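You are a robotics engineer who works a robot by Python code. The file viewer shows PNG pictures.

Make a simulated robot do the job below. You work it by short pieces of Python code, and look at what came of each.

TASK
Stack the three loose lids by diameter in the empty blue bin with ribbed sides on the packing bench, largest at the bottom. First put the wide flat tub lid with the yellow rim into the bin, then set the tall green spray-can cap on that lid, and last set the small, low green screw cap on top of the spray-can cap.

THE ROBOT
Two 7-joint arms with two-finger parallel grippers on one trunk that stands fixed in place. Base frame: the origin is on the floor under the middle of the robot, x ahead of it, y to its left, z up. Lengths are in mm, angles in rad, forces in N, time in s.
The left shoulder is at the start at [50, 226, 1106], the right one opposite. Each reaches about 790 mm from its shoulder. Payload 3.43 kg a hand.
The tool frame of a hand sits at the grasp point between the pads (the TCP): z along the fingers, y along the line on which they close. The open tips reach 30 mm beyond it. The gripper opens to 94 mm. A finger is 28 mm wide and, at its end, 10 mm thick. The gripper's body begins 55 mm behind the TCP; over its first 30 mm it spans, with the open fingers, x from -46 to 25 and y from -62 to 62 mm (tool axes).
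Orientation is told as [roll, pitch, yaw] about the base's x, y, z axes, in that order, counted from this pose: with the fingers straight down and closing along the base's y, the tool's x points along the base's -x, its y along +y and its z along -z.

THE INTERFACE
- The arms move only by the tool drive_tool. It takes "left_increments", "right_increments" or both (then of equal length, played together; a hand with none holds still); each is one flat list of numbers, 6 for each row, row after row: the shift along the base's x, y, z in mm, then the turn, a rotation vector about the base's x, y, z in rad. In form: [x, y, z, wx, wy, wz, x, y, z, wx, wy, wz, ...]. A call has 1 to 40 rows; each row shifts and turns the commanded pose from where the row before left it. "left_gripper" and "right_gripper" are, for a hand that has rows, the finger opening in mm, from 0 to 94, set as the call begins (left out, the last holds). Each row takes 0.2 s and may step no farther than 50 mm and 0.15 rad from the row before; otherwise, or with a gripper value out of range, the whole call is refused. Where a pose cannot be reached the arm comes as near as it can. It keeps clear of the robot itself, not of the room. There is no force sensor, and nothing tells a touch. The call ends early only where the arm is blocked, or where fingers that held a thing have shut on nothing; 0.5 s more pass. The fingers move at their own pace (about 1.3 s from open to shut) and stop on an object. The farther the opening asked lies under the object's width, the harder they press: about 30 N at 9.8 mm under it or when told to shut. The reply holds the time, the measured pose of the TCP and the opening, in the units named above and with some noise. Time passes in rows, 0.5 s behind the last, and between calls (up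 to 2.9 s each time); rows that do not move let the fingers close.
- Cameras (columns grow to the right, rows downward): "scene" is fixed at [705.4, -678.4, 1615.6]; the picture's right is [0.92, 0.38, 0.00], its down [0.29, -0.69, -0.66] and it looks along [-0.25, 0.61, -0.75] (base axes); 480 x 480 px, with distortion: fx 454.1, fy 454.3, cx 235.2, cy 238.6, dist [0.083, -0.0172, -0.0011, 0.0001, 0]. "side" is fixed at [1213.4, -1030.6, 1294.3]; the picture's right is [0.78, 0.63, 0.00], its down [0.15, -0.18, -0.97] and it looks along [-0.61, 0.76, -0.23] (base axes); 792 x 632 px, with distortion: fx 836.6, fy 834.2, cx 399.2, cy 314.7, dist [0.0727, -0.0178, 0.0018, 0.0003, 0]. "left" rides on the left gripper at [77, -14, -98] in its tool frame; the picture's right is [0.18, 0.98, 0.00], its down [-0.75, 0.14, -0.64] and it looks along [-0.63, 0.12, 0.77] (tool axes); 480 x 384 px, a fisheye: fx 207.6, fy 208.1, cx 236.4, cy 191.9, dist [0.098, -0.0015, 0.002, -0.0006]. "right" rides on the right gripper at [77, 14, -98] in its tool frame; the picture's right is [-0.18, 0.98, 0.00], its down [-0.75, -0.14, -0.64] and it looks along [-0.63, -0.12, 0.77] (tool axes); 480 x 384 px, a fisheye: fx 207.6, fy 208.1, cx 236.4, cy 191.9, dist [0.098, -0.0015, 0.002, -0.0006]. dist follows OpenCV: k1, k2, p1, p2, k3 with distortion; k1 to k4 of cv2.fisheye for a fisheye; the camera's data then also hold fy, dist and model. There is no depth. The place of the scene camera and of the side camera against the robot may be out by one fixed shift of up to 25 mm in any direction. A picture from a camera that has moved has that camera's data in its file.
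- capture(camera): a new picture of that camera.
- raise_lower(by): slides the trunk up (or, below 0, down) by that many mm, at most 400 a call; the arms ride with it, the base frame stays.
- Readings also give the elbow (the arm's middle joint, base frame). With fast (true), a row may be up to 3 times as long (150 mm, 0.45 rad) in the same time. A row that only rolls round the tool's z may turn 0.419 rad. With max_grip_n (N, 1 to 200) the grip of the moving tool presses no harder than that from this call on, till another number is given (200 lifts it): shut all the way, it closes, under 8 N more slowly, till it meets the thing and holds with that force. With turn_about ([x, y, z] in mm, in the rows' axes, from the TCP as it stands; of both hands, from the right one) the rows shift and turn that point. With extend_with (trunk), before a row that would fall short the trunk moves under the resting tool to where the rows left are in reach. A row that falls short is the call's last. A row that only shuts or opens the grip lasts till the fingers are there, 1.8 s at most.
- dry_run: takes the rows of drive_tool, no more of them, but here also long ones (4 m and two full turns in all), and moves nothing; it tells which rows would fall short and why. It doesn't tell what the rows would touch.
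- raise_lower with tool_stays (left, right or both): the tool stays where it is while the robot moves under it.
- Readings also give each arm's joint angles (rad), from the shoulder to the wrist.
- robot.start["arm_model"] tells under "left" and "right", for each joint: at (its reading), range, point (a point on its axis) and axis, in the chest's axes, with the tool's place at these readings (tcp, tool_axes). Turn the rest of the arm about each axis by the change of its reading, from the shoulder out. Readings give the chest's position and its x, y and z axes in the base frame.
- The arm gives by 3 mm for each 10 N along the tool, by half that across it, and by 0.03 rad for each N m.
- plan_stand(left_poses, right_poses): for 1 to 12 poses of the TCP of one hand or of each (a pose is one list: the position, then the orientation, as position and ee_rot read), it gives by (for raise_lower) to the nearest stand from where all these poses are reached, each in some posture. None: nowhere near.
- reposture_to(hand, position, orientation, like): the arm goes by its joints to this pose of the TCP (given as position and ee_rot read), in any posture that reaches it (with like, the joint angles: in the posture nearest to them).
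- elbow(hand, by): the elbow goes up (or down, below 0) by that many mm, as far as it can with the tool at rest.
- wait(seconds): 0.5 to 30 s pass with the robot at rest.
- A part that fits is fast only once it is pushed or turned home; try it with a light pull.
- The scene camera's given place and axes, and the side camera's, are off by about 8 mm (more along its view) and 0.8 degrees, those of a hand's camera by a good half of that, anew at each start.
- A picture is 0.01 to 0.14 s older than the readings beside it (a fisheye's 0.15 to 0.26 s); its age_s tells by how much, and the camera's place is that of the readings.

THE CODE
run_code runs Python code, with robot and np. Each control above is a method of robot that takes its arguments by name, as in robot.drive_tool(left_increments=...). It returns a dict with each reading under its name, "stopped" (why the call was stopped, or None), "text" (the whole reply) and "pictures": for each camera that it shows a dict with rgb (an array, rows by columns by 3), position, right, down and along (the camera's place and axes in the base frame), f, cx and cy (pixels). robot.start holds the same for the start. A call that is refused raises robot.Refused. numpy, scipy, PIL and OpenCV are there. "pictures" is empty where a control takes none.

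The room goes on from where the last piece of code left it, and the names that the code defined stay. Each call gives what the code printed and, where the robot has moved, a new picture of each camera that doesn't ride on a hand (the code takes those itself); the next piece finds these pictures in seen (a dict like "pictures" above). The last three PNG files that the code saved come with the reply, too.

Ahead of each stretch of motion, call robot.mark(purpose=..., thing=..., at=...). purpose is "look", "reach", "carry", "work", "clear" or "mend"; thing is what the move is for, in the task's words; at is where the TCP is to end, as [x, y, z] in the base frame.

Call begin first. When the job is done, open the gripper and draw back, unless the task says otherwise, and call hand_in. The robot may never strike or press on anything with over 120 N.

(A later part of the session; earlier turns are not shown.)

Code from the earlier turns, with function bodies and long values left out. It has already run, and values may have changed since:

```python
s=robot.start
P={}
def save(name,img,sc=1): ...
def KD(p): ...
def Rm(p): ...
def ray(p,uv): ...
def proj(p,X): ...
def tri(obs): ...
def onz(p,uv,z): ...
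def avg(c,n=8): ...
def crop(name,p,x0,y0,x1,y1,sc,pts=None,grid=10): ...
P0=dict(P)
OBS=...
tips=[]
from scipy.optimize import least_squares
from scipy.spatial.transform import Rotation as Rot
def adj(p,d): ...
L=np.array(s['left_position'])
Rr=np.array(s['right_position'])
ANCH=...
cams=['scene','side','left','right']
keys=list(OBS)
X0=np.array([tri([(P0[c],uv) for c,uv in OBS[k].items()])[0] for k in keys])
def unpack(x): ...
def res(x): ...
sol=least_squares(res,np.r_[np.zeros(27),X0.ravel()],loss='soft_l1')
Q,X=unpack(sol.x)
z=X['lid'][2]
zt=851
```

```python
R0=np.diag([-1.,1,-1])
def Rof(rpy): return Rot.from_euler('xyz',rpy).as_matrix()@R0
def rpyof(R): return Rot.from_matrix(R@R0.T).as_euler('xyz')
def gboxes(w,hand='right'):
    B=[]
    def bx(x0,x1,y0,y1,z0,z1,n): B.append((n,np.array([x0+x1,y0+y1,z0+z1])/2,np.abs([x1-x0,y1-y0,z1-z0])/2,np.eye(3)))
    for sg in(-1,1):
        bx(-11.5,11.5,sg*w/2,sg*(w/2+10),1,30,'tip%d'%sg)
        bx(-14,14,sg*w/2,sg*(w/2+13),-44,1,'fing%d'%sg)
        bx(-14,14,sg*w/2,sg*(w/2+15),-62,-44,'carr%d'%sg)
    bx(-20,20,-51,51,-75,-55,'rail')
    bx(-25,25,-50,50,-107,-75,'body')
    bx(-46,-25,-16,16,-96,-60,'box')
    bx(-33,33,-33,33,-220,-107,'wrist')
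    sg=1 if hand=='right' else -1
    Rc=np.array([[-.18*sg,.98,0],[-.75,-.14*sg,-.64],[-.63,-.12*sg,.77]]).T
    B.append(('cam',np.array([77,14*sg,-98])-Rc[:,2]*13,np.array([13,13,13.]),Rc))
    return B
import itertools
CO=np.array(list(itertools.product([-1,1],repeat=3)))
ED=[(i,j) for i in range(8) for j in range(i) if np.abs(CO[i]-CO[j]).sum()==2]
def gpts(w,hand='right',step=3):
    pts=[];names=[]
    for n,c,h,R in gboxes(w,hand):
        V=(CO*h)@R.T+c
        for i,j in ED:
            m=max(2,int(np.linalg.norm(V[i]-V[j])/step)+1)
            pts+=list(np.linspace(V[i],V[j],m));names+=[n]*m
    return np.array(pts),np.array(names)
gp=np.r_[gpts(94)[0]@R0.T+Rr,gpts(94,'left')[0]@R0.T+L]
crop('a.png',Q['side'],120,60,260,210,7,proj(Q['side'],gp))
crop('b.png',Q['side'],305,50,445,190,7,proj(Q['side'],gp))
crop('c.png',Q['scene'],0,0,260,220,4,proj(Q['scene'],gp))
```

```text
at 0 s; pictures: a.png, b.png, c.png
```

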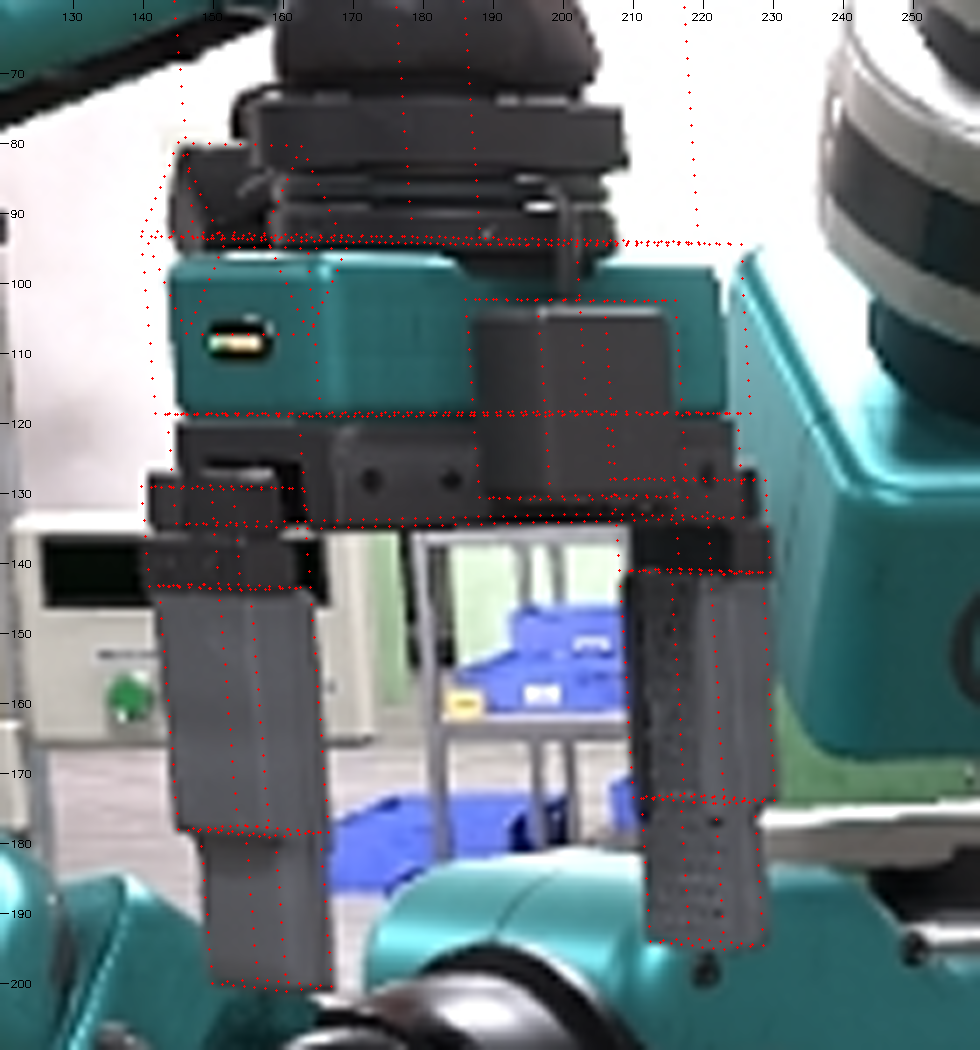

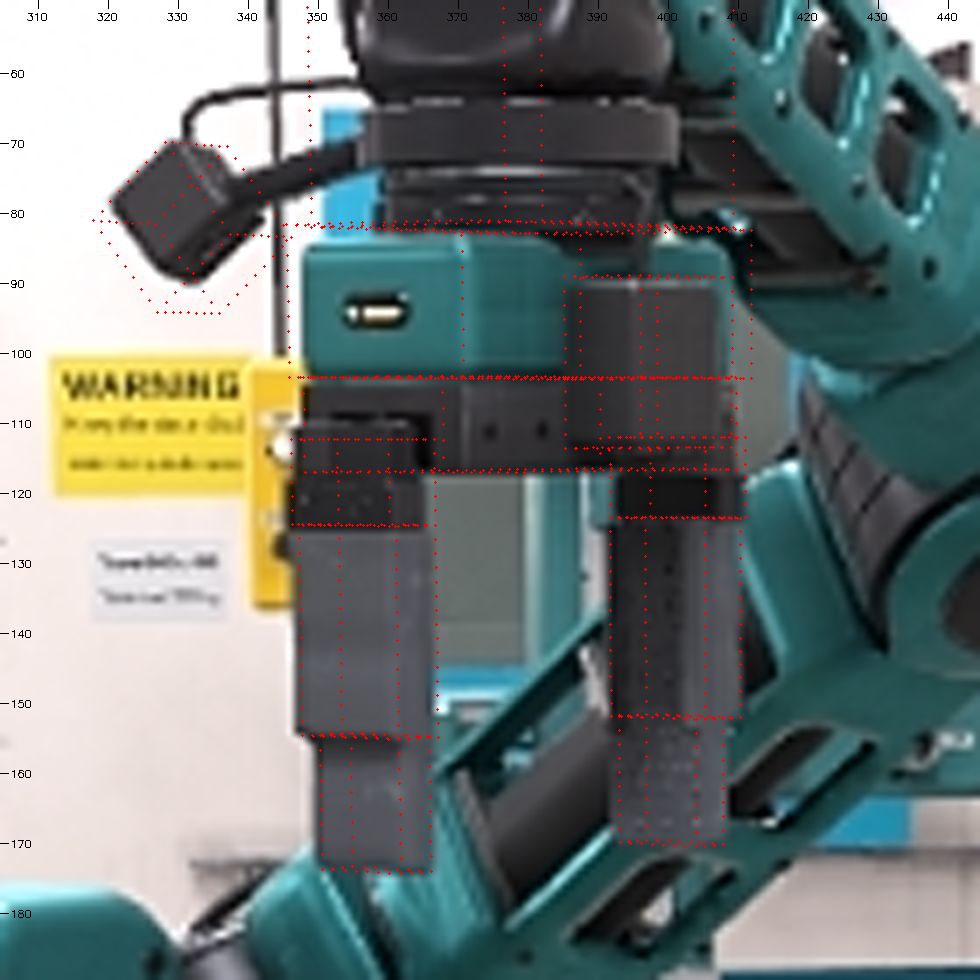

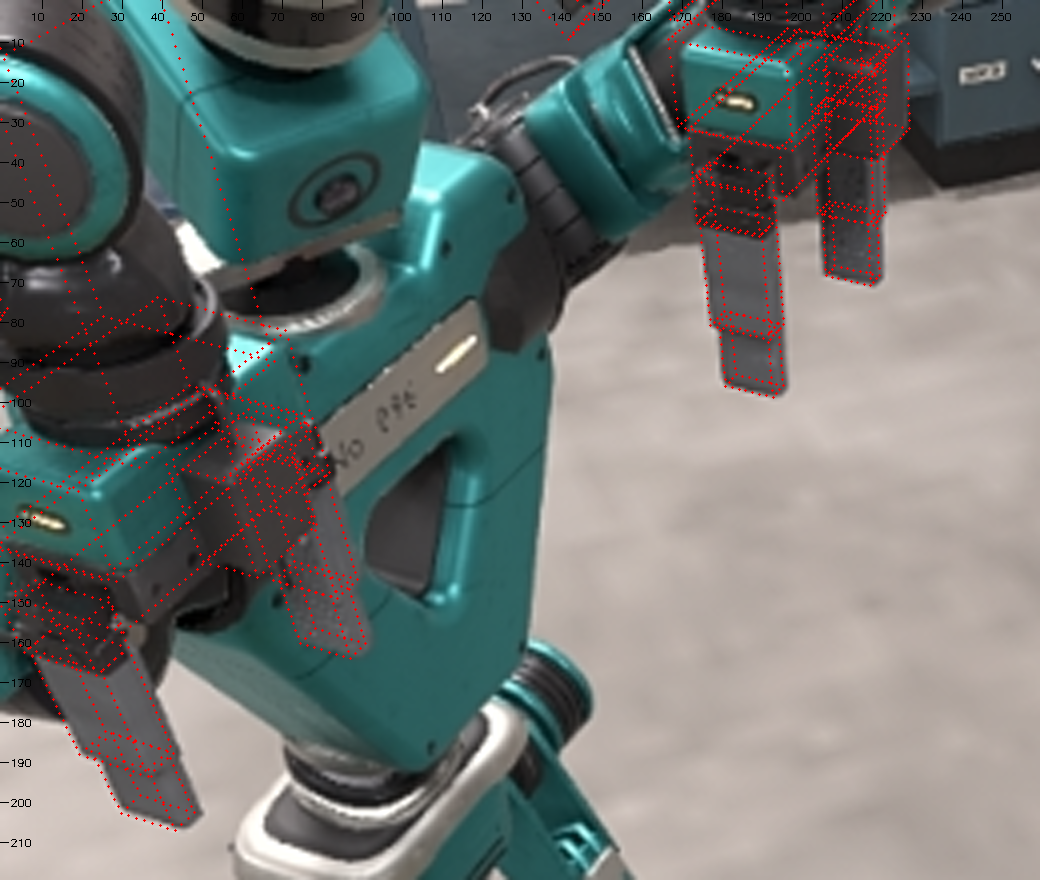

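```python
AM=s['arm_model']
def fk(q,hand='right',chest=None):
    m=AM[hand];R=np.eye(3);t=np.zeros(3);pts=[]
    for i in range(7):
        a=np.array(m['axis'][i]);a/=np.linalg.norm(a);p=np.array(m['point'][i])
        pts.append(R@p+t)
        Ri=Rot.from_rotvec(a*(q[i]-m['at'][i])).as_matrix()
        t=R@(p-Ri@p)+t;R=R@Ri
    c=np.array(s['chest position']) if chest is None else chest
    return R@np.array(m['tcp'])+t+c,R@np.array(m['tool_axes']).T,np.array(pts)+c
rng=np.array(AM['right']['range'])
q0=np.array(s['right_joint angles'])
for e in [0.035,0.1,0.2,0.3,0.4,0.6]:
    q=q0.copy();q[3]=e;pp=fk(q)[2];print(e,np.linalg.norm(pp[5]-pp[1]))
def ik(p,R,qi,hand='right',chest=None,wq=1.):
    def f(q):
        a,b,_=fk(q,hand,chest);return np.r_[a-p,200*Rot.from_matrix(b@R.T).as_rotvec(),wq*(q-qi)]
    r=least_squares(f,np.clip(qi,rng[:,0]+1e-3,rng[:,1]-1e-3),bounds=(rng[:,0],rng[:,1]))
    return r.x,np.linalg.norm(r.fun[:6])
def unit(a): a=np.array(a,float);return a/np.linalg.norm(a)
Z=np.array([0,0,1.])
ZT=851.;E0=np.array([426.4,-282.8,ZT]);e=unit([0.7045,0.7097,0]);n=np.array([e[1],-e[0],0])
BC=np.array([687.4,-234.0,0]);u=unit([0.592,-0.806,0]);v=np.array([-u[1],u[0],0]);ZR=940.3
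print('lid from edge',(X['lid']-E0)@n,'small',(X['small']-E0)@n)
def hd(a): return np.array([np.cos(np.radians(a)),np.sin(np.radians(a)),0])
def Rpinch(head,phi,side=0):
    # fingers point along head, phi deg below level; +y finger is the lower/near one
    h=hd(head);ph=np.radians(phi);z=h*np.cos(ph)-Z*np.sin(ph);y=-h*np.sin(ph)-Z*np.cos(ph)
    R=np.stack([np.cross(y,z),y,z],1)
    return R@Rot.from_rotvec([0,-np.radians(side),0]).as_matrix()
def Rlean(head,Ln):
    h=hd(head);l=np.radians(Ln);z=h*np.sin(l)-Z*np.cos(l);y=np.cross(Z,h)
    return np.stack([np.cross(y,z),y,z],1)
print(rpyof(Rpinch(-45,90))*57.3,Rpinch(-45,90,10)[:,2])
lid=X['lid'].copy()
keysp=[(lid+n*80+[0,0,28],Rpinch(-45,90)),(lid+n*15+[0,0,28],Rpinch(-45,90)),(lid-n*80+[0,0,70],Rpinch(-45,45)),(lid-n*160,Rpinch(-45,0)),(lid-n*120,Rpinch(-45,0)),(np.array([600,-200,1030.]),Rpinch(-50,20)),(np.array([688,-235,945.]),Rpinch(-53.7,48)),(np.array([688,-235,920.]),Rpinch(-53.7,68,10))]
q=q0
np.set_printoptions(precision=2,suppress=True)
for p,R in keysp:
    q,er=ik(p,R,q);print(q,round(er,1),fk(q)[2][3],np.linalg.norm(fk(q)[2][5]-fk(q)[2][1]))
print(robot.plan_stand(right_poses=[list(p)+list(rpyof(R)) for p,R in keysp])['text'])
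```

```text
0.035 598.3416299850893
0.1 598.9870040073555
0.2 598.7448862091579
0.3 597.0066220879654
0.4 593.776559944584
0.6 582.8770741487762
lid from edge 87.47563260999827 small 99.56656844266625
[-0.  0. 45.] [ 0.1  0.1 -1. ]
[-1.15  2.36  0.76  1.52 -1.56  1.02 -3.  ] 85.1 [ 260.35 -432.59 1183.63] 460.9608617358162
[-1.15  2.32  0.84  1.65 -1.52  1.12 -3.  ] 57.7 [ 252.61 -441.07 1181.5 ] 434.34677477282406
[-1.04  2.49  0.79  2.15 -2.1   1.47 -2.4 ] 0.0 [ 271.77 -401.63 1218.85] 320.3820823525165
[-1.15  2.57  0.56  2.43 -2.68  1.82 -2.07] 124.9 [ 293.87 -384.47 1195.93] 245.55143160913886
[-1.15  2.57  0.51  2.35 -2.72  1.79 -2.08] 109.2 [ 293.65 -385.2  1195.26] 268.34407434349606
[-1.15  2.57  1.09  1.81 -2.39  1.6  -2.7 ] 65.4 [ 294.25 -378.56 1204.51] 400.7148851625751
[-1.15  2.57  0.92  1.46 -1.93  1.06 -2.86] 93.4 [ 294.52 -380.1  1201.45] 472.91606097833017
[-1.15  2.57  0.84  1.36 -1.58  0.82 -3.  ] 74.2 [ 294.51 -380.95 1200.1 ] 489.15375746327874
by: None
at 0 s; pictures: scene, side
```

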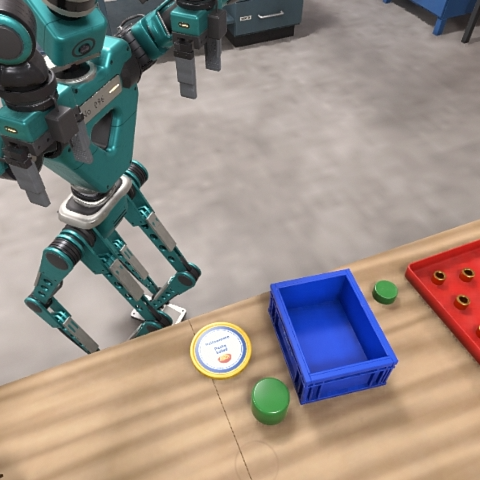

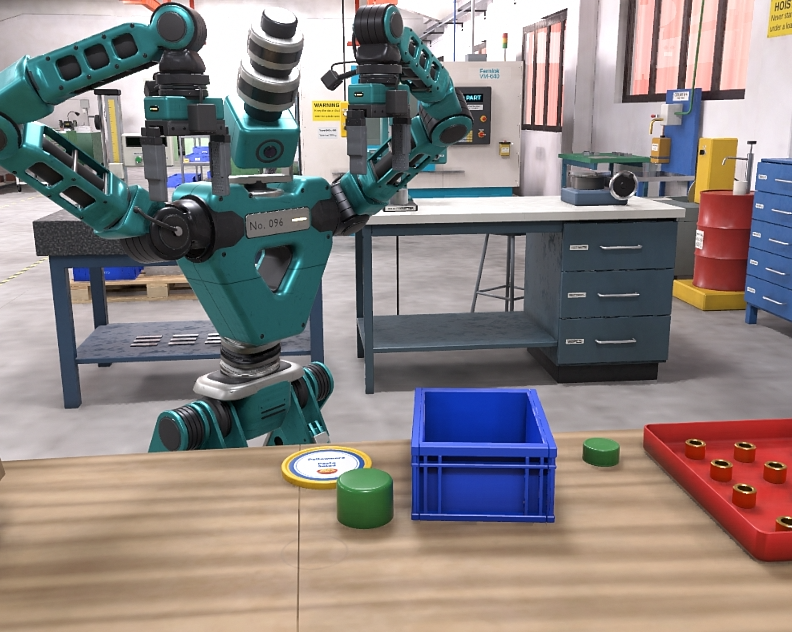

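```python
import time
FL=np.diag([-1.,-1,1])
rs=np.random.RandomState(0)
def ikm(p,R,qi,hand='right',chest=None):
    mid=rng.mean(1);half=(rng[:,1]-rng[:,0])/2
    def f(q):
        a,b,_=fk(q,hand,chest);return np.r_[a-p,200*Rot.from_matrix(b@R.T).as_rotvec(),2*((q-mid)/half)**3]
    r=least_squares(f,np.clip(qi,rng[:,0]+1e-3,rng[:,1]-1e-3),bounds=(rng[:,0],rng[:,1]),max_nfev=40)
    return r.x,np.linalg.norm(r.fun[:6])
print(fk(np.zeros(7)));print(fk(np.zeros(7),'left'))
t0=time.time()
for fl in (np.eye(3),FL):
  print('flip')
  for p,R in keysp:
    q,er=ikm(p,R@fl,np.array([.6,.5,0,1.5,0,.5,0]))
    print(q,round(er,1),fk(q)[2][3],robot.plan_stand(right_poses=[list(p)+list(rpyof(R@fl))])['text'])
print(time.time()-t0)
```

```text
(array([  49.01, -228.14,  317.67]), array([[-1., -0.,  0.],
       [-0.,  1., -0.],
       [-0., -0., -1.]]), array([[  48.9 , -163.6 , 1105.4 ],
       [  48.9 , -228.  , 1105.4 ],
       [  48.94, -227.98, 1014.29],
       [  68.96, -228.01,  801.61],
       [  48.91, -228.04,  707.55],
       [  48.92, -228.11,  507.67],
       [  48.92, -228.12,  452.67]]))
(array([ 49.05, 223.14, 317.64]), array([[-1., -0., -0.],
       [-0.,  1., -0.],
       [ 0., -0., -1.]]), array([[  48.9 ,  158.8 , 1105.4 ],
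       [  48.9 ,  223.2 , 1105.4 ],
       [  48.93,  223.17, 1014.28],
       [  68.87,  223.11,  801.6 ],
       [  48.88,  223.2 ,  707.5 ],
       [  48.94,  223.18,  507.64],
       [  48.97,  223.18,  452.64]]))
flip
[ 1.42  0.77 -1.38  1.01  1.44 -1.58 -0.55] 0.0 [ 278.67 -425.3  1074.29] by: 0.0
[ 1.49  0.89 -1.54  1.38  1.53 -1.53 -0.29] 0.0 [ 254.78 -451.7  1089.3 ] by: 0.0
[ 1.67  0.84 -1.84  2.15  0.84 -1.77  0.52] 0.0 [ 265.58 -441.27 1121.44] by: 0.0
[-0.11  0.09 -0.62  1.97 -1.52 -1.42 -0.26] 0.0 [  30.75 -243.62  801.89] by: 0.0
[-0.06  0.13 -0.55  1.94 -1.43 -1.37 -0.26] 0.0 [  49.26 -257.53  802.38] by: 0.0
[ 0.85 -0.09 -0.45  1.49 -0.88 -1.73 -0.69] 0.0 [ 287.08 -192.37  919.14] by: 0.0
[ 1.35  0.14 -1.02  0.74  0.31 -1.6  -0.22] 0.0 [ 346.85 -253.97 1048.47] by: None
[ 1.37  0.26 -1.04  0.74  0.76 -1.46 -0.29] 0.1 [ 342.66 -290.59 1055.6 ] by: None
flip
[ 1.5   0.78 -1.55  1.01 -1.6   1.52 -0.55] 0.0 [ 279.4  -426.31 1090.06] by: 0.0
[ 1.48  0.89 -1.53  1.38 -1.62  1.53 -0.29] 0.1 [ 254.81 -451.56 1087.68] by: 0.0
[ 0.36 -0.2  -0.1   2.15  2.36  1.84 -1.15] 0.0 [ 173.   -164.59  834.72] by: 0.0
[-0.13  0.06 -0.6   1.97  1.6   1.39 -0.26] 0.0 [  25.64 -236.08  801.94] by: -100.0
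[-0.07  0.1  -0.52  1.94  1.69  1.33 -0.27] 0.0 [  43.8  -248.04  801.65] by: -100.0
[ 0.82 -0.16 -0.36  1.49  2.16  1.66 -0.74] 0.0 [ 279.21 -171.54  914.46] by: 0.0
[ 1.18 -0.24  0.16  0.73  2.28  1.48 -0.63] 0.0 [ 329.58 -159.18 1009.62] by: None
[ 1.27 -0.28  0.66  0.74  2.28  1.43 -0.87] 0.0 [ 335.15 -154.75 1032.02] by: None
2.423609733581543
at 0 s; pictures: scene, side
```

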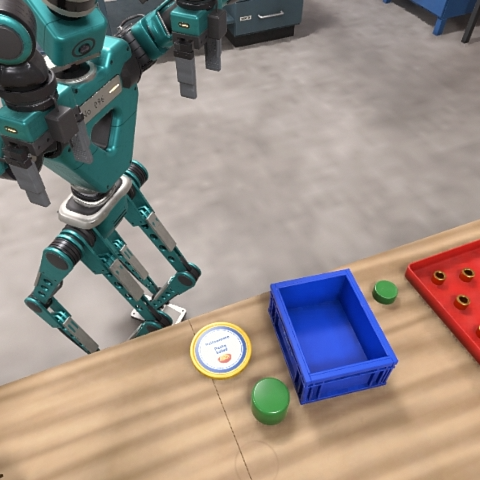

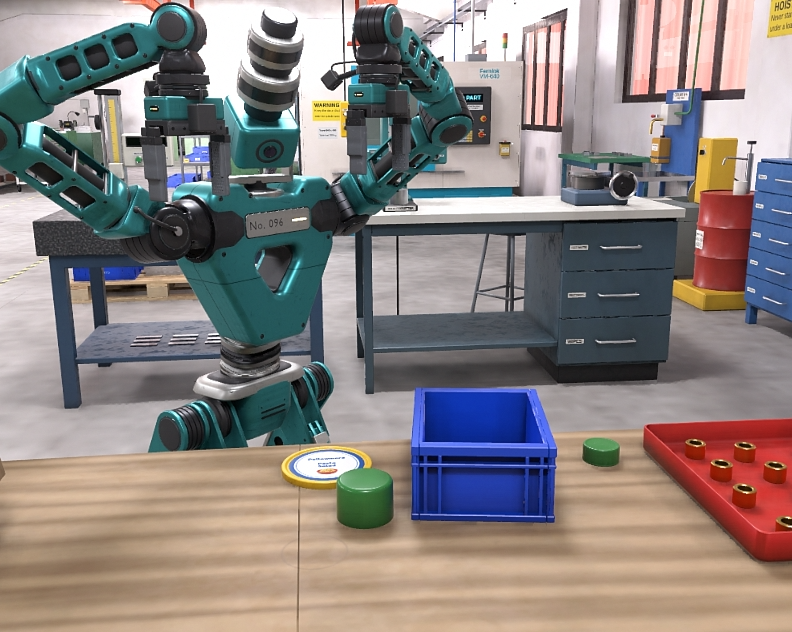

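```python
def row(p0,Ra,p1,Rb): return list(np.array(p1)-p0)+list(Rot.from_matrix(Rb@Ra.T).as_rotvec())
for p,R in [keysp[0],keysp[6]]:
    r=robot.dry_run(right_increments=[float(x) for x in row(Rr,R0,p,R)]);print(r['text']);print()
for x in range(560,680,15):
    print(x-49,robot.plan_stand(right_poses=[[x,-228,915,0,0,0]])['text'])
```

```text
right hand would fall short: row 1 (row 1: joint 1, 7 at its end (1 is at the shoulder); short by 194.0 mm and 0.332 rad; another posture of the arm reaches the last pose; with extend_with the robot looks for a place from which the rows are in reach)

right hand would fall short: row 1 (row 1: joint 1, 2 at its end (1 is at the shoulder); short by 152.0 mm and 0.279 rad; another posture of the arm reaches the last pose; with extend_with the robot looks for a place from which the rows are in reach)

511 by: 0.0
526 by: 0.0
541 by: 0.0
556 by: 0.0
571 by: None
586 by: None
601 by: None
616 by: None
at 0 s; pictures: scene, side
```

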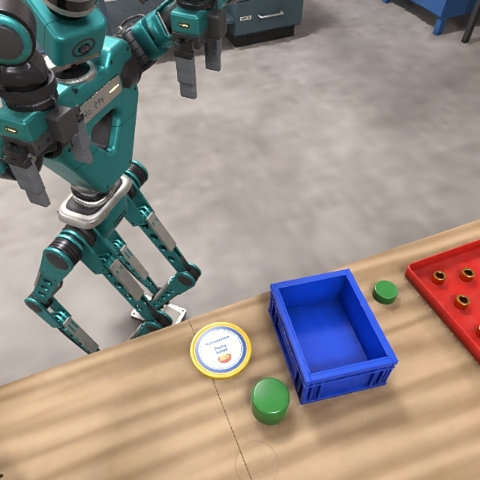

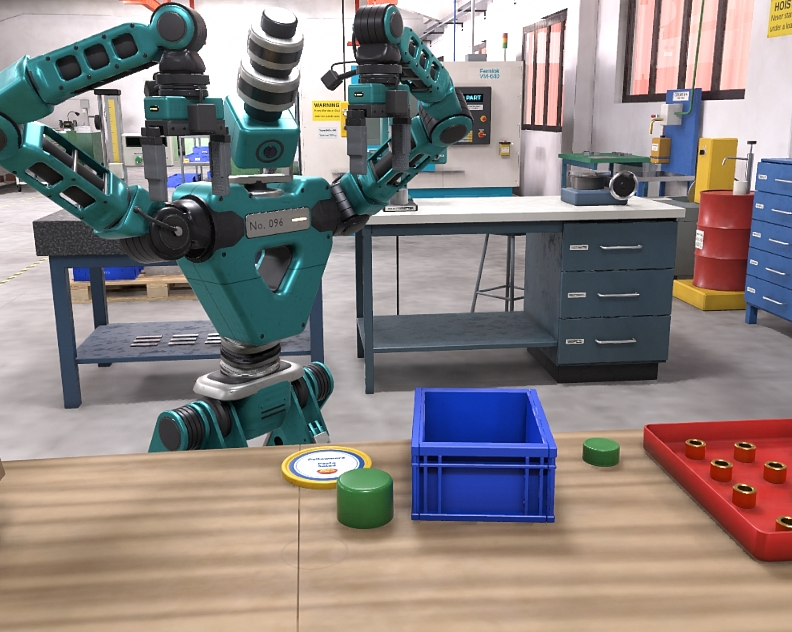

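```python
for d in [570,580,588,592,595,598,601,605]:
    R=Rlean(0,45);p=np.array([49+d,-228,1105.4])+R[:,2]*190
    r=robot.dry_run(right_increments=[float(x) for x in row(Rr,R0,p,R)]);print(d,r['text'])
print(r.keys())
for d in [570,580,588,592,595,598,601,605]:
    R=Rlean(0,45);p=np.array([49+d,223.2,1105.4])+R[:,2]*190
    r=robot.dry_run(left_increments=[float(x) for x in row(L,R0,p,R)]);print(d,r['text'])
```

```text
570 right hand would fall short: row 1 (row 1: joint 1, 2 at its end (1 is at the shoulder); short by 93.0 mm and 0.14 rad; another posture of the arm reaches the last pose; with extend_with the robot looks for a place from which the rows are in reach)
580 right hand would fall short: row 1 (row 1: joint 1, 2 at its end (1 is at the shoulder); short by 105.0 mm and 0.157 rad; another posture of the arm reaches the last pose; with extend_with the robot looks for a place from which the rows are in reach)
588 right hand would fall short: row 1 (row 1: joint 1, 2 at its end (1 is at the shoulder); short by 115.0 mm and 0.157 rad; another posture of the arm reaches the last pose; with extend_with the robot looks for a place from which the rows are in reach)
592 right hand would fall short: row 1 (row 1: joint 1, 2 at its end (1 is at the shoulder); short by 120.0 mm and 0.175 rad; another posture of the arm reaches the last pose; with extend_with the robot looks for a place from which the rows are in reach)
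595 right hand would fall short: row 1 (row 1: joint 1, 2 at its end (1 is at the shoulder); short by 122.0 mm and 0.175 rad; another posture of the arm reaches the last pose; with extend_with the robot looks for a place from which the rows are in reach)
598 right hand would fall short: row 1 (row 1: joint 1, 2 at its end (1 is at the shoulder); short by 126.0 mm and 0.175 rad; another posture of the arm reaches the last pose; with extend_with the robot looks for a place from which the rows are in reach)
601 right hand would fall short: row 1 (row 1: joint 1, 2 at its end (1 is at the shoulder); short by 130.0 mm and 0.175 rad; another posture of the arm reaches the last pose; with extend_with the robot looks for a place from which the rows are in reach)
605 right hand would fall short: row 1 (row 1: joint 1, 2 at its end (1 is at the shoulder); short by 135.0 mm and 0.192 rad; no clear posture reaches the last pose from here; with extend_with the robot looks for a place from which the rows are in reach)
dict_keys(['stopped', 'text', 'right hand would fall short', 'pictures'])
570 every row is in reach
580 every row is in reach
588 every row is in reach
592 every row is in reach
595 every row is in reach
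598 every row is in reach
601 every row is in reach
605 left hand would fall short: row 1 (row 1: joint 7 at its end (1 is at the shoulder); short by 8.0 mm and 0.017 rad; no clear posture reaches the last pose from here; with extend_with the robot looks for a place from which the rows are in reach)
at 0 s; pictures: scene, side
```

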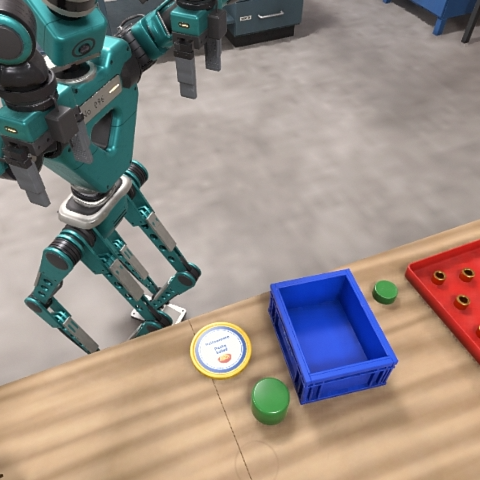

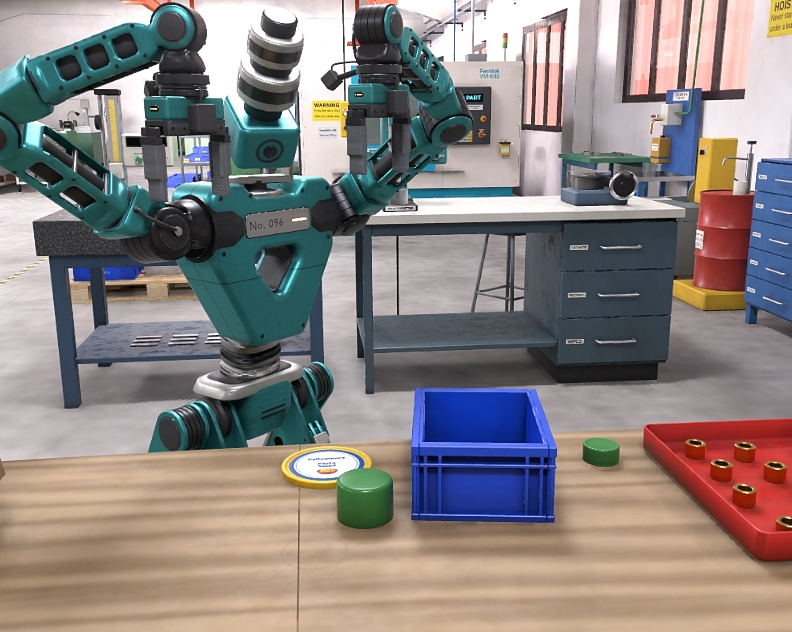

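```python
# bin floor height from the inner far corner seen by the scene camera
Bi=np.array([690.5,-124.8])
for z in (851,855,859): print(z,proj(Q['scene'],[[*Bi,z],[792.3,-263,z],[583.3,-205,z]]).ravel())
ZF=ZT+4;HU,HV=86.,67.;OU,OV=98.7,79.6
def envboxes():
    Rb=np.stack([u,v,Z],1);B=[];zc=(ZT+ZR)/2;hz=(ZR-ZT)/2
    for sg in(-1,1):
        B.append(('wu%d'%sg,BC+u*sg*(HU+OU)/2+Z*zc,np.array([(OU-HU)/2,OV,hz]),Rb))
        B.append(('wv%d'%sg,BC+v*sg*(HV+OV)/2+Z*zc,np.array([OU,(OV-HV)/2,hz]),Rb))
    return B
def sdbox(pts,c,h,R):
    d=np.abs((pts-c)@R)-h
    return np.linalg.norm(np.maximum(d,0),axis=1)+np.minimum(d.max(1),0)
_g={}
def clear(p,R,w):
    if w not in _g:_g[w]=gpts(w,step=2)
    g,nm=_g[w];W=g@R.T+p;best=(1e9,'','')
    for n_,c,h,Rb in envboxes():
        d=sdbox(W,c,h,Rb);i=d.argmin()
        if d[i]<best[0]:best=(round(float(d[i]),1),n_,str(nm[i]))
        V=((CO*h)@Rb.T+c-p)@R
        for m,c2,h2,R2 in gboxes(w):
            d=sdbox(V,c2,h2,R2).min()
            if d<best[0]:best=(round(float(d),1),n_,m)
    d=sdbox(W,E0+n*400-Z*25,np.array([1000,400,25.]),np.stack([e,-n,Z],1));i=d.argmin()
    return best,(round(float(d[i]),1),str(nm[i]))
def reach(p,R,zs=None):
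    wv=p-R[:,2]*190;return round(float(np.linalg.norm(wv-[48.9,-228,wv[2] if zs is None else zs])),1),round(float(wv[2]))
sm=X['small'].copy()
print('small cap pick')
for h_ in (-10,-14,-18,-22):
    for Ln in (50,55,60,65):
        R=Rlean(h_,Ln);p=np.array([sm[0],sm[1],ZT+16])-R[:,2]*22
        print(h_,Ln,reach(p,R),clear(p,R,60))
print('small place')
st=BC+u*24
for h_ in (-20,-35,-50):
    for Ln in (55,60,65):
        R=Rlean(h_,Ln);p=st+Z*(ZF+7+44+16)-R[:,2]*22
        print(h_,Ln,reach(p,R),clear(p,R,64))
print('spray')
sp=X['spray'].copy()
for h_ in (0,15,30):
    for Ln in (20,25,30):
        R=Rlean(h_,Ln);p=np.array([sp[0],sp[1],ZT+27])-R[:,2]*17;p2=st+Z*(ZF+7+27)-R[:,2]*17
        print(h_,Ln,reach(p,R),clear(p,R,84)[0],reach(p2,R),clear(p2,R,78)[0])
```

```text
851 [337.7  300.92 375.18 378.8  275.48 314.32]
855 [338.02 299.81 375.68 377.81 275.61 313.23]
859 [338.35 298.7  376.18 376.81 275.74 312.13]
small cap pick
-10 50 (593.5, 1003) ((-3.4, 'wv1', 'body'), (2.0, 'tip-1'))
-10 55 (583.5, 989) ((-3.4, 'wv1', 'body'), (2.0, 'tip-1'))
-10 60 (574.8, 973) ((-3.0, 'wv1', 'rail'), (2.0, 'tip-1'))
-10 65 (567.3, 957) ((-2.9, 'wu-1', 'rail'), (2.2, 'tip-1'))
-14 50 (599.2, 1003) ((0.6, 'wu-1', 'rail'), (2.0, 'tip-1'))
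-14 55 (589.7, 989) ((0.6, 'wv1', 'rail'), (2.0, 'tip-1'))
-14 60 (581.5, 973) ((0.7, 'wv1', 'rail'), (2.0, 'tip-1'))
-14 65 (574.4, 957) ((0.6, 'wu-1', 'rail'), (2.2, 'tip-1'))
-18 50 (605.7, 1003) ((5.4, 'wv1', 'rail'), (2.0, 'tip-1'))
-18 55 (596.8, 989) ((5.4, 'wv1', 'rail'), (2.0, 'tip-1'))
-18 60 (589.1, 973) ((5.4, 'wv1', 'rail'), (2.0, 'tip-1'))
-18 65 (582.5, 957) ((5.4, 'wv1', 'rail'), (2.2, 'tip-1'))
-22 50 (613.0, 1003) ((9.9, 'wv1', 'rail'), (2.0, 'tip-1'))
-22 55 (604.8, 989) ((9.9, 'wv1', 'rail'), (2.0, 'tip-1'))
-22 60 (597.6, 973) ((9.9, 'wv1', 'rail'), (2.0, 'tip-1'))
-22 65 (591.4, 957) ((9.9, 'wv1', 'rail'), (2.2, 'tip-1'))
small place
-20 55 (490.7, 1044) ((-2.4, 'wu-1', 'cam'), (57.0, 'tip-1'))
-20 60 (481.6, 1028) ((-3.5, 'wu-1', 'cam'), (45.5, 'cam'))
-20 65 (473.9, 1012) ((-5.1, 'wv-1', 'cam'), (31.1, 'cam'))
-35 55 (515.8, 1044) ((7.4, 'wv-1', 'fing-1'), (57.0, 'tip-1'))
-35 60 (508.6, 1028) ((2.9, 'wv-1', 'rail'), (45.5, 'cam'))
-35 65 (502.5, 1012) ((-3.9, 'wv-1', 'rail'), (31.1, 'cam'))
-50 55 (551.7, 1044) ((14.7, 'wv-1', 'rail'), (57.0, 'tip-1'))
-50 60 (547.0, 1028) ((11.5, 'wv-1', 'rail'), (45.5, 'cam'))
-50 65 (543.0, 1012) ((3.6, 'wu-1', 'body'), (31.1, 'cam'))
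spray
0 20 (536.3, 1073) (9.6, 'wv-1', 'tip1') (582.5, 1084) (7.7, 'wv-1', 'carr-1')
0 25 (520.4, 1066) (9.1, 'wv-1', 'tip1') (565.8, 1077) (3.2, 'wv-1', 'carr-1')
0 30 (505.1, 1057) (8.7, 'wv-1', 'tip1') (549.8, 1068) (-0.9, 'wv-1', 'carr-1')
15 20 (544.2, 1073) (19.6, 'wv-1', 'tip1') (586.0, 1084) (10.8, 'wu1', 'fing-1')
15 25 (530.4, 1066) (19.0, 'wv-1', 'tip1') (570.2, 1077) (6.4, 'wv-1', 'rail')
15 30 (517.3, 1057) (18.5, 'wv-1', 'tip1') (555.2, 1068) (1.1, 'wv-1', 'rail')
30 20 (556.5, 1073) (31.8, 'wv-1', 'tip1') (594.5, 1084) (9.5, 'wu1', 'fing-1')
30 25 (546.0, 1066) (31.2, 'wv-1', 'tip1') (581.1, 1077) (9.7, 'wu1', 'fing-1')
30 30 (536.1, 1057) (30.6, 'wv-1', 'tip1') (568.3, 1068) (7.8, 'wv-1', 'rail')
at 0 s; pictures: none, as the robot has not moved
```

```python
from scipy.spatial.transform import Slerp
def jac(q,chest):
    m=AM['right'];R=np.eye(3);t=np.zeros(3);ax=[];pt=[]
    for i in range(7):
        a=unit(m['axis'][i]);p=np.array(m['point'][i]);ax.append(R@a);pt.append(R@p+t)
        Ri=Rot.from_rotvec(a*(q[i]-m['at'][i])).as_matrix();t=R@(p-Ri@p)+t;R=R@Ri
    tcp=R@np.array(m['tcp'])+t
    return tcp+chest,R@np.array(m['tool_axes']).T,np.array([np.r_[np.cross(a,tcp-p),200*a] for a,p in zip(ax,pt)]).T
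def follow(q,keys,chest,k0=0.0,verbose=True):
    q=q.copy();mid=rng.mean(1);half=(rng[:,1]-rng[:,0])/2
    for (p1,R1) in keys:
        p0,Ra,_=jac(q,chest);sl=Slerp([0,1],Rot.from_matrix([Ra,R1]));mx=0
        for t in np.linspace(0,1,25)[1:]:
            p=p0+(p1-p0)*t;R=sl(t).as_matrix()
            for it in range(5):
                a,b,J=jac(q,chest);er=np.r_[p-a,200*Rot.from_matrix(R@b.T).as_rotvec()]
                for _ in range(2):
                    Ji=J.T@np.linalg.inv(J@J.T+25*np.eye(6));dq=Ji@er
                    if it==0:dq+=(np.eye(7)-Ji@J)@(-k0*(q-mid)/half**2)
                    bad=(q+dq<rng[:,0])|(q+dq>rng[:,1])
                    if not bad.any():break
                    J=J.copy();J[:,bad]=0
                q=np.clip(q+dq,rng[:,0],rng[:,1])
            mx=max(mx,np.linalg.norm(er))
        if verbose:print(q,round(mx,1),fk(q,'right',chest)[2][3])
    return q
ch=np.array(s['chest position'])
lid0=np.array([lid[0],lid[1],ZT]);lid1=lid0-n*66
pA=lid0+n*70+Z*170;RA=Rpinch(-45,90)
hp=-25
seq=[(lid0+n*78+Z*32,RA),(lid1+n*68.5+Z*32,RA),(lid1+n*55+Z*70,RA),(lid1-hd(hp)*80+Z*70,Rpinch(-32,40)),(lid1-hd(hp)*110+Z*6,Rpinch(hp,0)),(lid1-hd(hp)*66+Z*4,Rpinch(hp,0)),
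(lid1-hd(hp)*66+Z*150,Rpinch(hp-5,10)),(BC-u*30+Z*1060,Rpinch(-53.7,42)),(BC-u*5+Z*950,Rpinch(-53.7,47)),(BC+Z*900,Rpinch(-53.7,75,10)),(BC+Z*1000,Rpinch(-53.7,75,15)),
(sp+Z*10,Rlean(25,23)),(st+Z*1000,Rlean(25,23)),(sm+[-30,20,100],Rlean(-19,61)),(sm+[-18,6,5],Rlean(-19,61)),(st+Z*1000,Rlean(-53,61)),(st-u*19+Z*932,Rlean(-53,61))]
for seed in ([1.4,.7,-1.3,1.,1.44,-1.58,-.55],[1.2,.3,-.6,1.,.6,-1.9,-.55],[1.4,.7,-1.3,1.,-1.7,1.58,2.6]):
    qA,er=ik(pA,RA,np.array(seed));print('qA',qA,er)
    for t in np.linspace(0,1,9):
        a,b,_=fk(q0+(qA-q0)*t);d=unit(pA-Rr);print('   ',a,b[:,2],round(np.linalg.norm(np.cross(a-Rr,d))))
    follow(qA,seq,ch,0.03)
```

```text
qA [ 1.64  0.75 -1.29  1.01  1.44 -1.87 -0.54] 0.001538392894156539
    [ 260.76 -317.31 1213.79] [-0. -0. -1.] 2
    [ 316.35 -294.01 1260.13] [ 0.31  0.65 -0.69] 73
    [ 373.96 -343.07 1348.31] [ 0.56  0.83 -0.02] 175
    [ 434.03 -463.21 1390.46] [0.73 0.47 0.5 ] 278
    [ 507.81 -579.58 1337.06] [ 0.86 -0.05  0.51] 337
    [ 585.15 -615.31 1215.41] [ 0.94 -0.33  0.09] 311
    [ 630.91 -557.67 1092.59] [ 0.85 -0.27 -0.46] 207
    [ 619.75 -456.38 1021.36] [ 0.5  -0.08 -0.86] 85
    [ 562.24 -369.49 1021.  ] [ 0.  0. -1.] 0
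[ 1.35  0.76 -1.26  1.03  1.35 -1.63 -0.55] 0.0 [ 277.54 -424.09 1061.11]
[ 1.25  0.87 -1.19  1.44  1.35 -1.67 -0.27] 0.0 [ 249.78 -449.18 1046.91]
[ 1.28  0.88 -1.13  1.51  1.37 -1.78 -0.22] 0.0 [ 250.49 -450.48 1054.83]
[ 1.16  0.91 -1.43  2.46  0.44 -2.    0.28] 0.0 [ 235.97 -455.06 1027.03]
[-1.09  2.49  1.08  2.51 -2.82 -1.95 -2.91] 606.0 [ 276.85 -399.13 1212.37]
[-0.83  2.15  0.35  2.51 -2.58 -1.69 -2.69] 712.1 [ 188.07 -478.98 1207.05]
[-0.98  2.57  0.64  2.31  0.75 -2.01  1.06] 292.2 [ 274.27 -383.47 1238.56]
[ 1.83  0.17 -1.84  0.87  1.07 -1.59  0.02] 714.4 [ 342.4  -261.64 1179.01]
[ 1.6   0.2  -1.73  0.78  0.95 -1.47  0.02] 0.0 [ 350.66 -267.85 1111.89]
[ 1.47  0.26 -1.38  0.59  1.19 -1.34 -0.32] 0.0 [ 346.51 -287.11 1080.37]
[ 1.59  0.32 -1.24  0.7   1.15 -1.47 -0.33] 0.0 [ 342.96 -306.08 1116.41]
[ 1.26  0.76 -1.01  0.95  1.32 -1.33 -0.34] 0.0 [ 273.18 -424.91 1045.26]
[ 1.57  0.28 -1.01  0.44  1.19 -1.42 -0.33] 0.0 [ 345.53 -295.57 1117.12]
[ 1.4  -0.14 -1.24  0.56  0.21 -1.1   1.23] 0.0 [ 343.95 -167.27 1061.28]
[ 1.27 -0.24 -1.13  0.27 -0.02 -0.82  1.31] 6.2 [ 329.07 -138.22 1027.06]
[ 1.32  0.14 -0.97  0.83 -0.06 -1.59  1.33] 0.0 [ 344.92 -255.5  1039.79]
[ 1.18  0.12 -0.96  0.85 -0.15 -1.56  1.42] 0.0 [ 333.99 -248.59 1000.55]
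qA [ 1.47  0.68 -0.93  1.01  1.17 -2.01 -0.58] 0.01087379598613764
    [ 260.76 -317.31 1213.79] [-0. -0. -1.] 2
    [ 320.44 -292.32 1265.06] [ 0.34  0.64 -0.69] 79
    [ 375.02 -341.87 1360.71] [ 0.59  0.8  -0.  ] 186
    [ 425.63 -467.46 1411.46] [0.73 0.43 0.53] 293
    [ 488.79 -596.33 1363.36] [ 0.82 -0.12  0.56] 360
    [ 562.45 -645.89 1239.39] [ 0.88 -0.45  0.14] 344
    [ 614.74 -591.62 1108.24] [ 0.81 -0.38 -0.43] 242
    [ 614.   -477.54 1028.17] [ 0.5  -0.14 -0.86] 106
    [ 562.24 -369.49 1021.  ] [ 0.  0. -1.] 0
[ 1.2   0.71 -0.93  1.03  1.13 -1.75 -0.59] 0.0 [ 278.8  -412.84 1030.07]
[ 1.07  0.8  -0.89  1.44  1.18 -1.81 -0.31] 0.0 [ 249.9  -435.91 1010.2 ]
[ 1.13  0.81 -0.87  1.51  1.23 -1.9  -0.25] 0.0 [ 253.18 -438.09 1022.8 ]
[ 1.15  0.91 -1.42  2.46  0.43 -2.01  0.28] 0.0 [ 235.47 -454.91 1025.44]
[-1.09  2.49  1.08  2.51 -2.82 -1.95 -2.91] 606.0 [ 276.85 -399.13 1212.37]
[-0.83  2.15  0.35  2.51 -2.58 -1.69 -2.69] 712.1 [ 188.07 -478.98 1207.05]
[-0.98  2.57  0.64  2.31  0.75 -2.01  1.06] 292.2 [ 274.27 -383.47 1238.56]
[ 1.83  0.17 -1.84  0.87  1.07 -1.59  0.02] 714.4 [ 342.4  -261.64 1179.01]
[ 1.6   0.2  -1.73  0.78  0.95 -1.47  0.02] 0.0 [ 350.66 -267.85 1111.89]
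[ 1.47  0.26 -1.38  0.59  1.19 -1.34 -0.32] 0.0 [ 346.51 -287.11 1080.37]
[ 1.59  0.32 -1.24  0.7   1.15 -1.47 -0.33] 0.0 [ 342.96 -306.08 1116.41]
[ 1.26  0.76 -1.01  0.95  1.32 -1.33 -0.34] 0.0 [ 273.18 -424.91 1045.26]
[ 1.57  0.28 -1.01  0.44  1.19 -1.42 -0.33] 0.0 [ 345.53 -295.57 1117.12]
[ 1.4  -0.14 -1.24  0.56  0.21 -1.1   1.23] 0.0 [ 343.95 -167.27 1061.28]
[ 1.27 -0.24 -1.13  0.27 -0.02 -0.82  1.31] 6.2 [ 329.07 -138.22 1027.06]
[ 1.32  0.14 -0.97  0.83 -0.06 -1.59  1.33] 0.0 [ 344.92 -255.5  1039.79]
[ 1.18  0.12 -0.96  0.85 -0.15 -1.56  1.42] 0.0 [ 333.99 -248.59 1000.55]
qA [ 1.64  0.75 -1.29  1.01 -1.7   1.87  2.61] 0.001552515426541913
    [ 260.76 -317.31 1213.79] [-0. -0. -1.] 2
    [ 279.63 -386.81 1205.91] [ 0.11  0.16 -0.98] 68
    [ 301.89 -444.12 1173.86] [ 0.18  0.29 -0.94] 119
    [ 334.37 -477.98 1125.72] [ 0.2   0.39 -0.9 ] 149
    [ 377.87 -483.99 1074.21] [ 0.18  0.45 -0.87] 151
    [ 427.77 -465.6  1031.35] [ 0.11  0.46 -0.88] 130
    [ 477.62 -432.61 1005.21] [ 0.04  0.39 -0.92] 93
    [ 522.97 -397.24 1000.42] [-0.01  0.24 -0.97] 49
    [ 562.24 -369.49 1021.  ] [ 0.  0. -1.] 0
[ 1.4   0.77 -1.34  1.03 -1.73  1.59  2.6 ] 0.0 [ 277.62 -425.7  1069.43]
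[ 1.35  0.89 -1.34  1.44 -1.72  1.61  2.88] 0.0 [ 250.33 -452.64 1064.75]
[ 1.41  0.91 -1.31  1.51 -1.68  1.69  2.93] 0.0 [ 249.3  -455.48 1077.42]
[ 0.63  0.86 -0.8   2.47 -2.84  1.96  2.98] 72.8 [ 183.34 -449.84  946.01]
[ 1.03  0.85 -1.23  2.09 -2.63  1.7   2.78] 217.2 [ 236.08 -444.28 1001.1 ]
[ 0.88  1.09 -1.09  2.23 -2.66  1.42  2.82] 181.3 [ 176.46 -488.55 1013.04]
[ 1.22  0.87 -1.09  2.27 -2.69  1.96  2.84] 113.5 [ 249.66 -447.86 1041.78]
[ 1.53  0.14 -1.1   0.87 -2.78  1.8   2.92] 0.0 [ 352.24 -253.7  1101.56]
[ 1.38  0.17 -1.14  0.78 -2.73  1.61  2.98] 0.0 [ 347.72 -260.55 1057.04]
[ 1.36  0.21 -0.93  0.59 -2.36  1.44  2.75] 0.0 [ 345.13 -275.72 1053.8 ]
[ 1.5   0.28 -0.94  0.7  -2.26  1.55  2.76] 0.0 [ 345.6  -295.5  1095.11]
[ 1.18  0.71 -0.79  0.95 -1.98  1.41  2.77] 0.0 [ 275.84 -414.98 1026.49]
[ 1.56  0.27 -0.93  0.44 -2.03  1.44  2.8 ] 0.0 [ 346.06 -293.64 1114.31]
[ 1.48 -0.4  -0.49  0.04  2.68  0.88 -2.  ] 613.2 [ 325.97 -101.98 1098.61]
[ 1.23 -0.32 -0.37  0.2   2.42  0.76 -1.93] 9.0 [ 324.44 -124.29 1027.87]
[ 1.14 -0.13 -0.19  0.83  2.33  1.44 -2.11] 0.0 [ 330.42 -186.12  997.3 ]
[ 1.   -0.16 -0.19  0.85  2.26  1.39 -2.01] 0.0 [ 311.8  -177.23  960.49]
at 0 s; pictures: none, as the robot has not moved
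```

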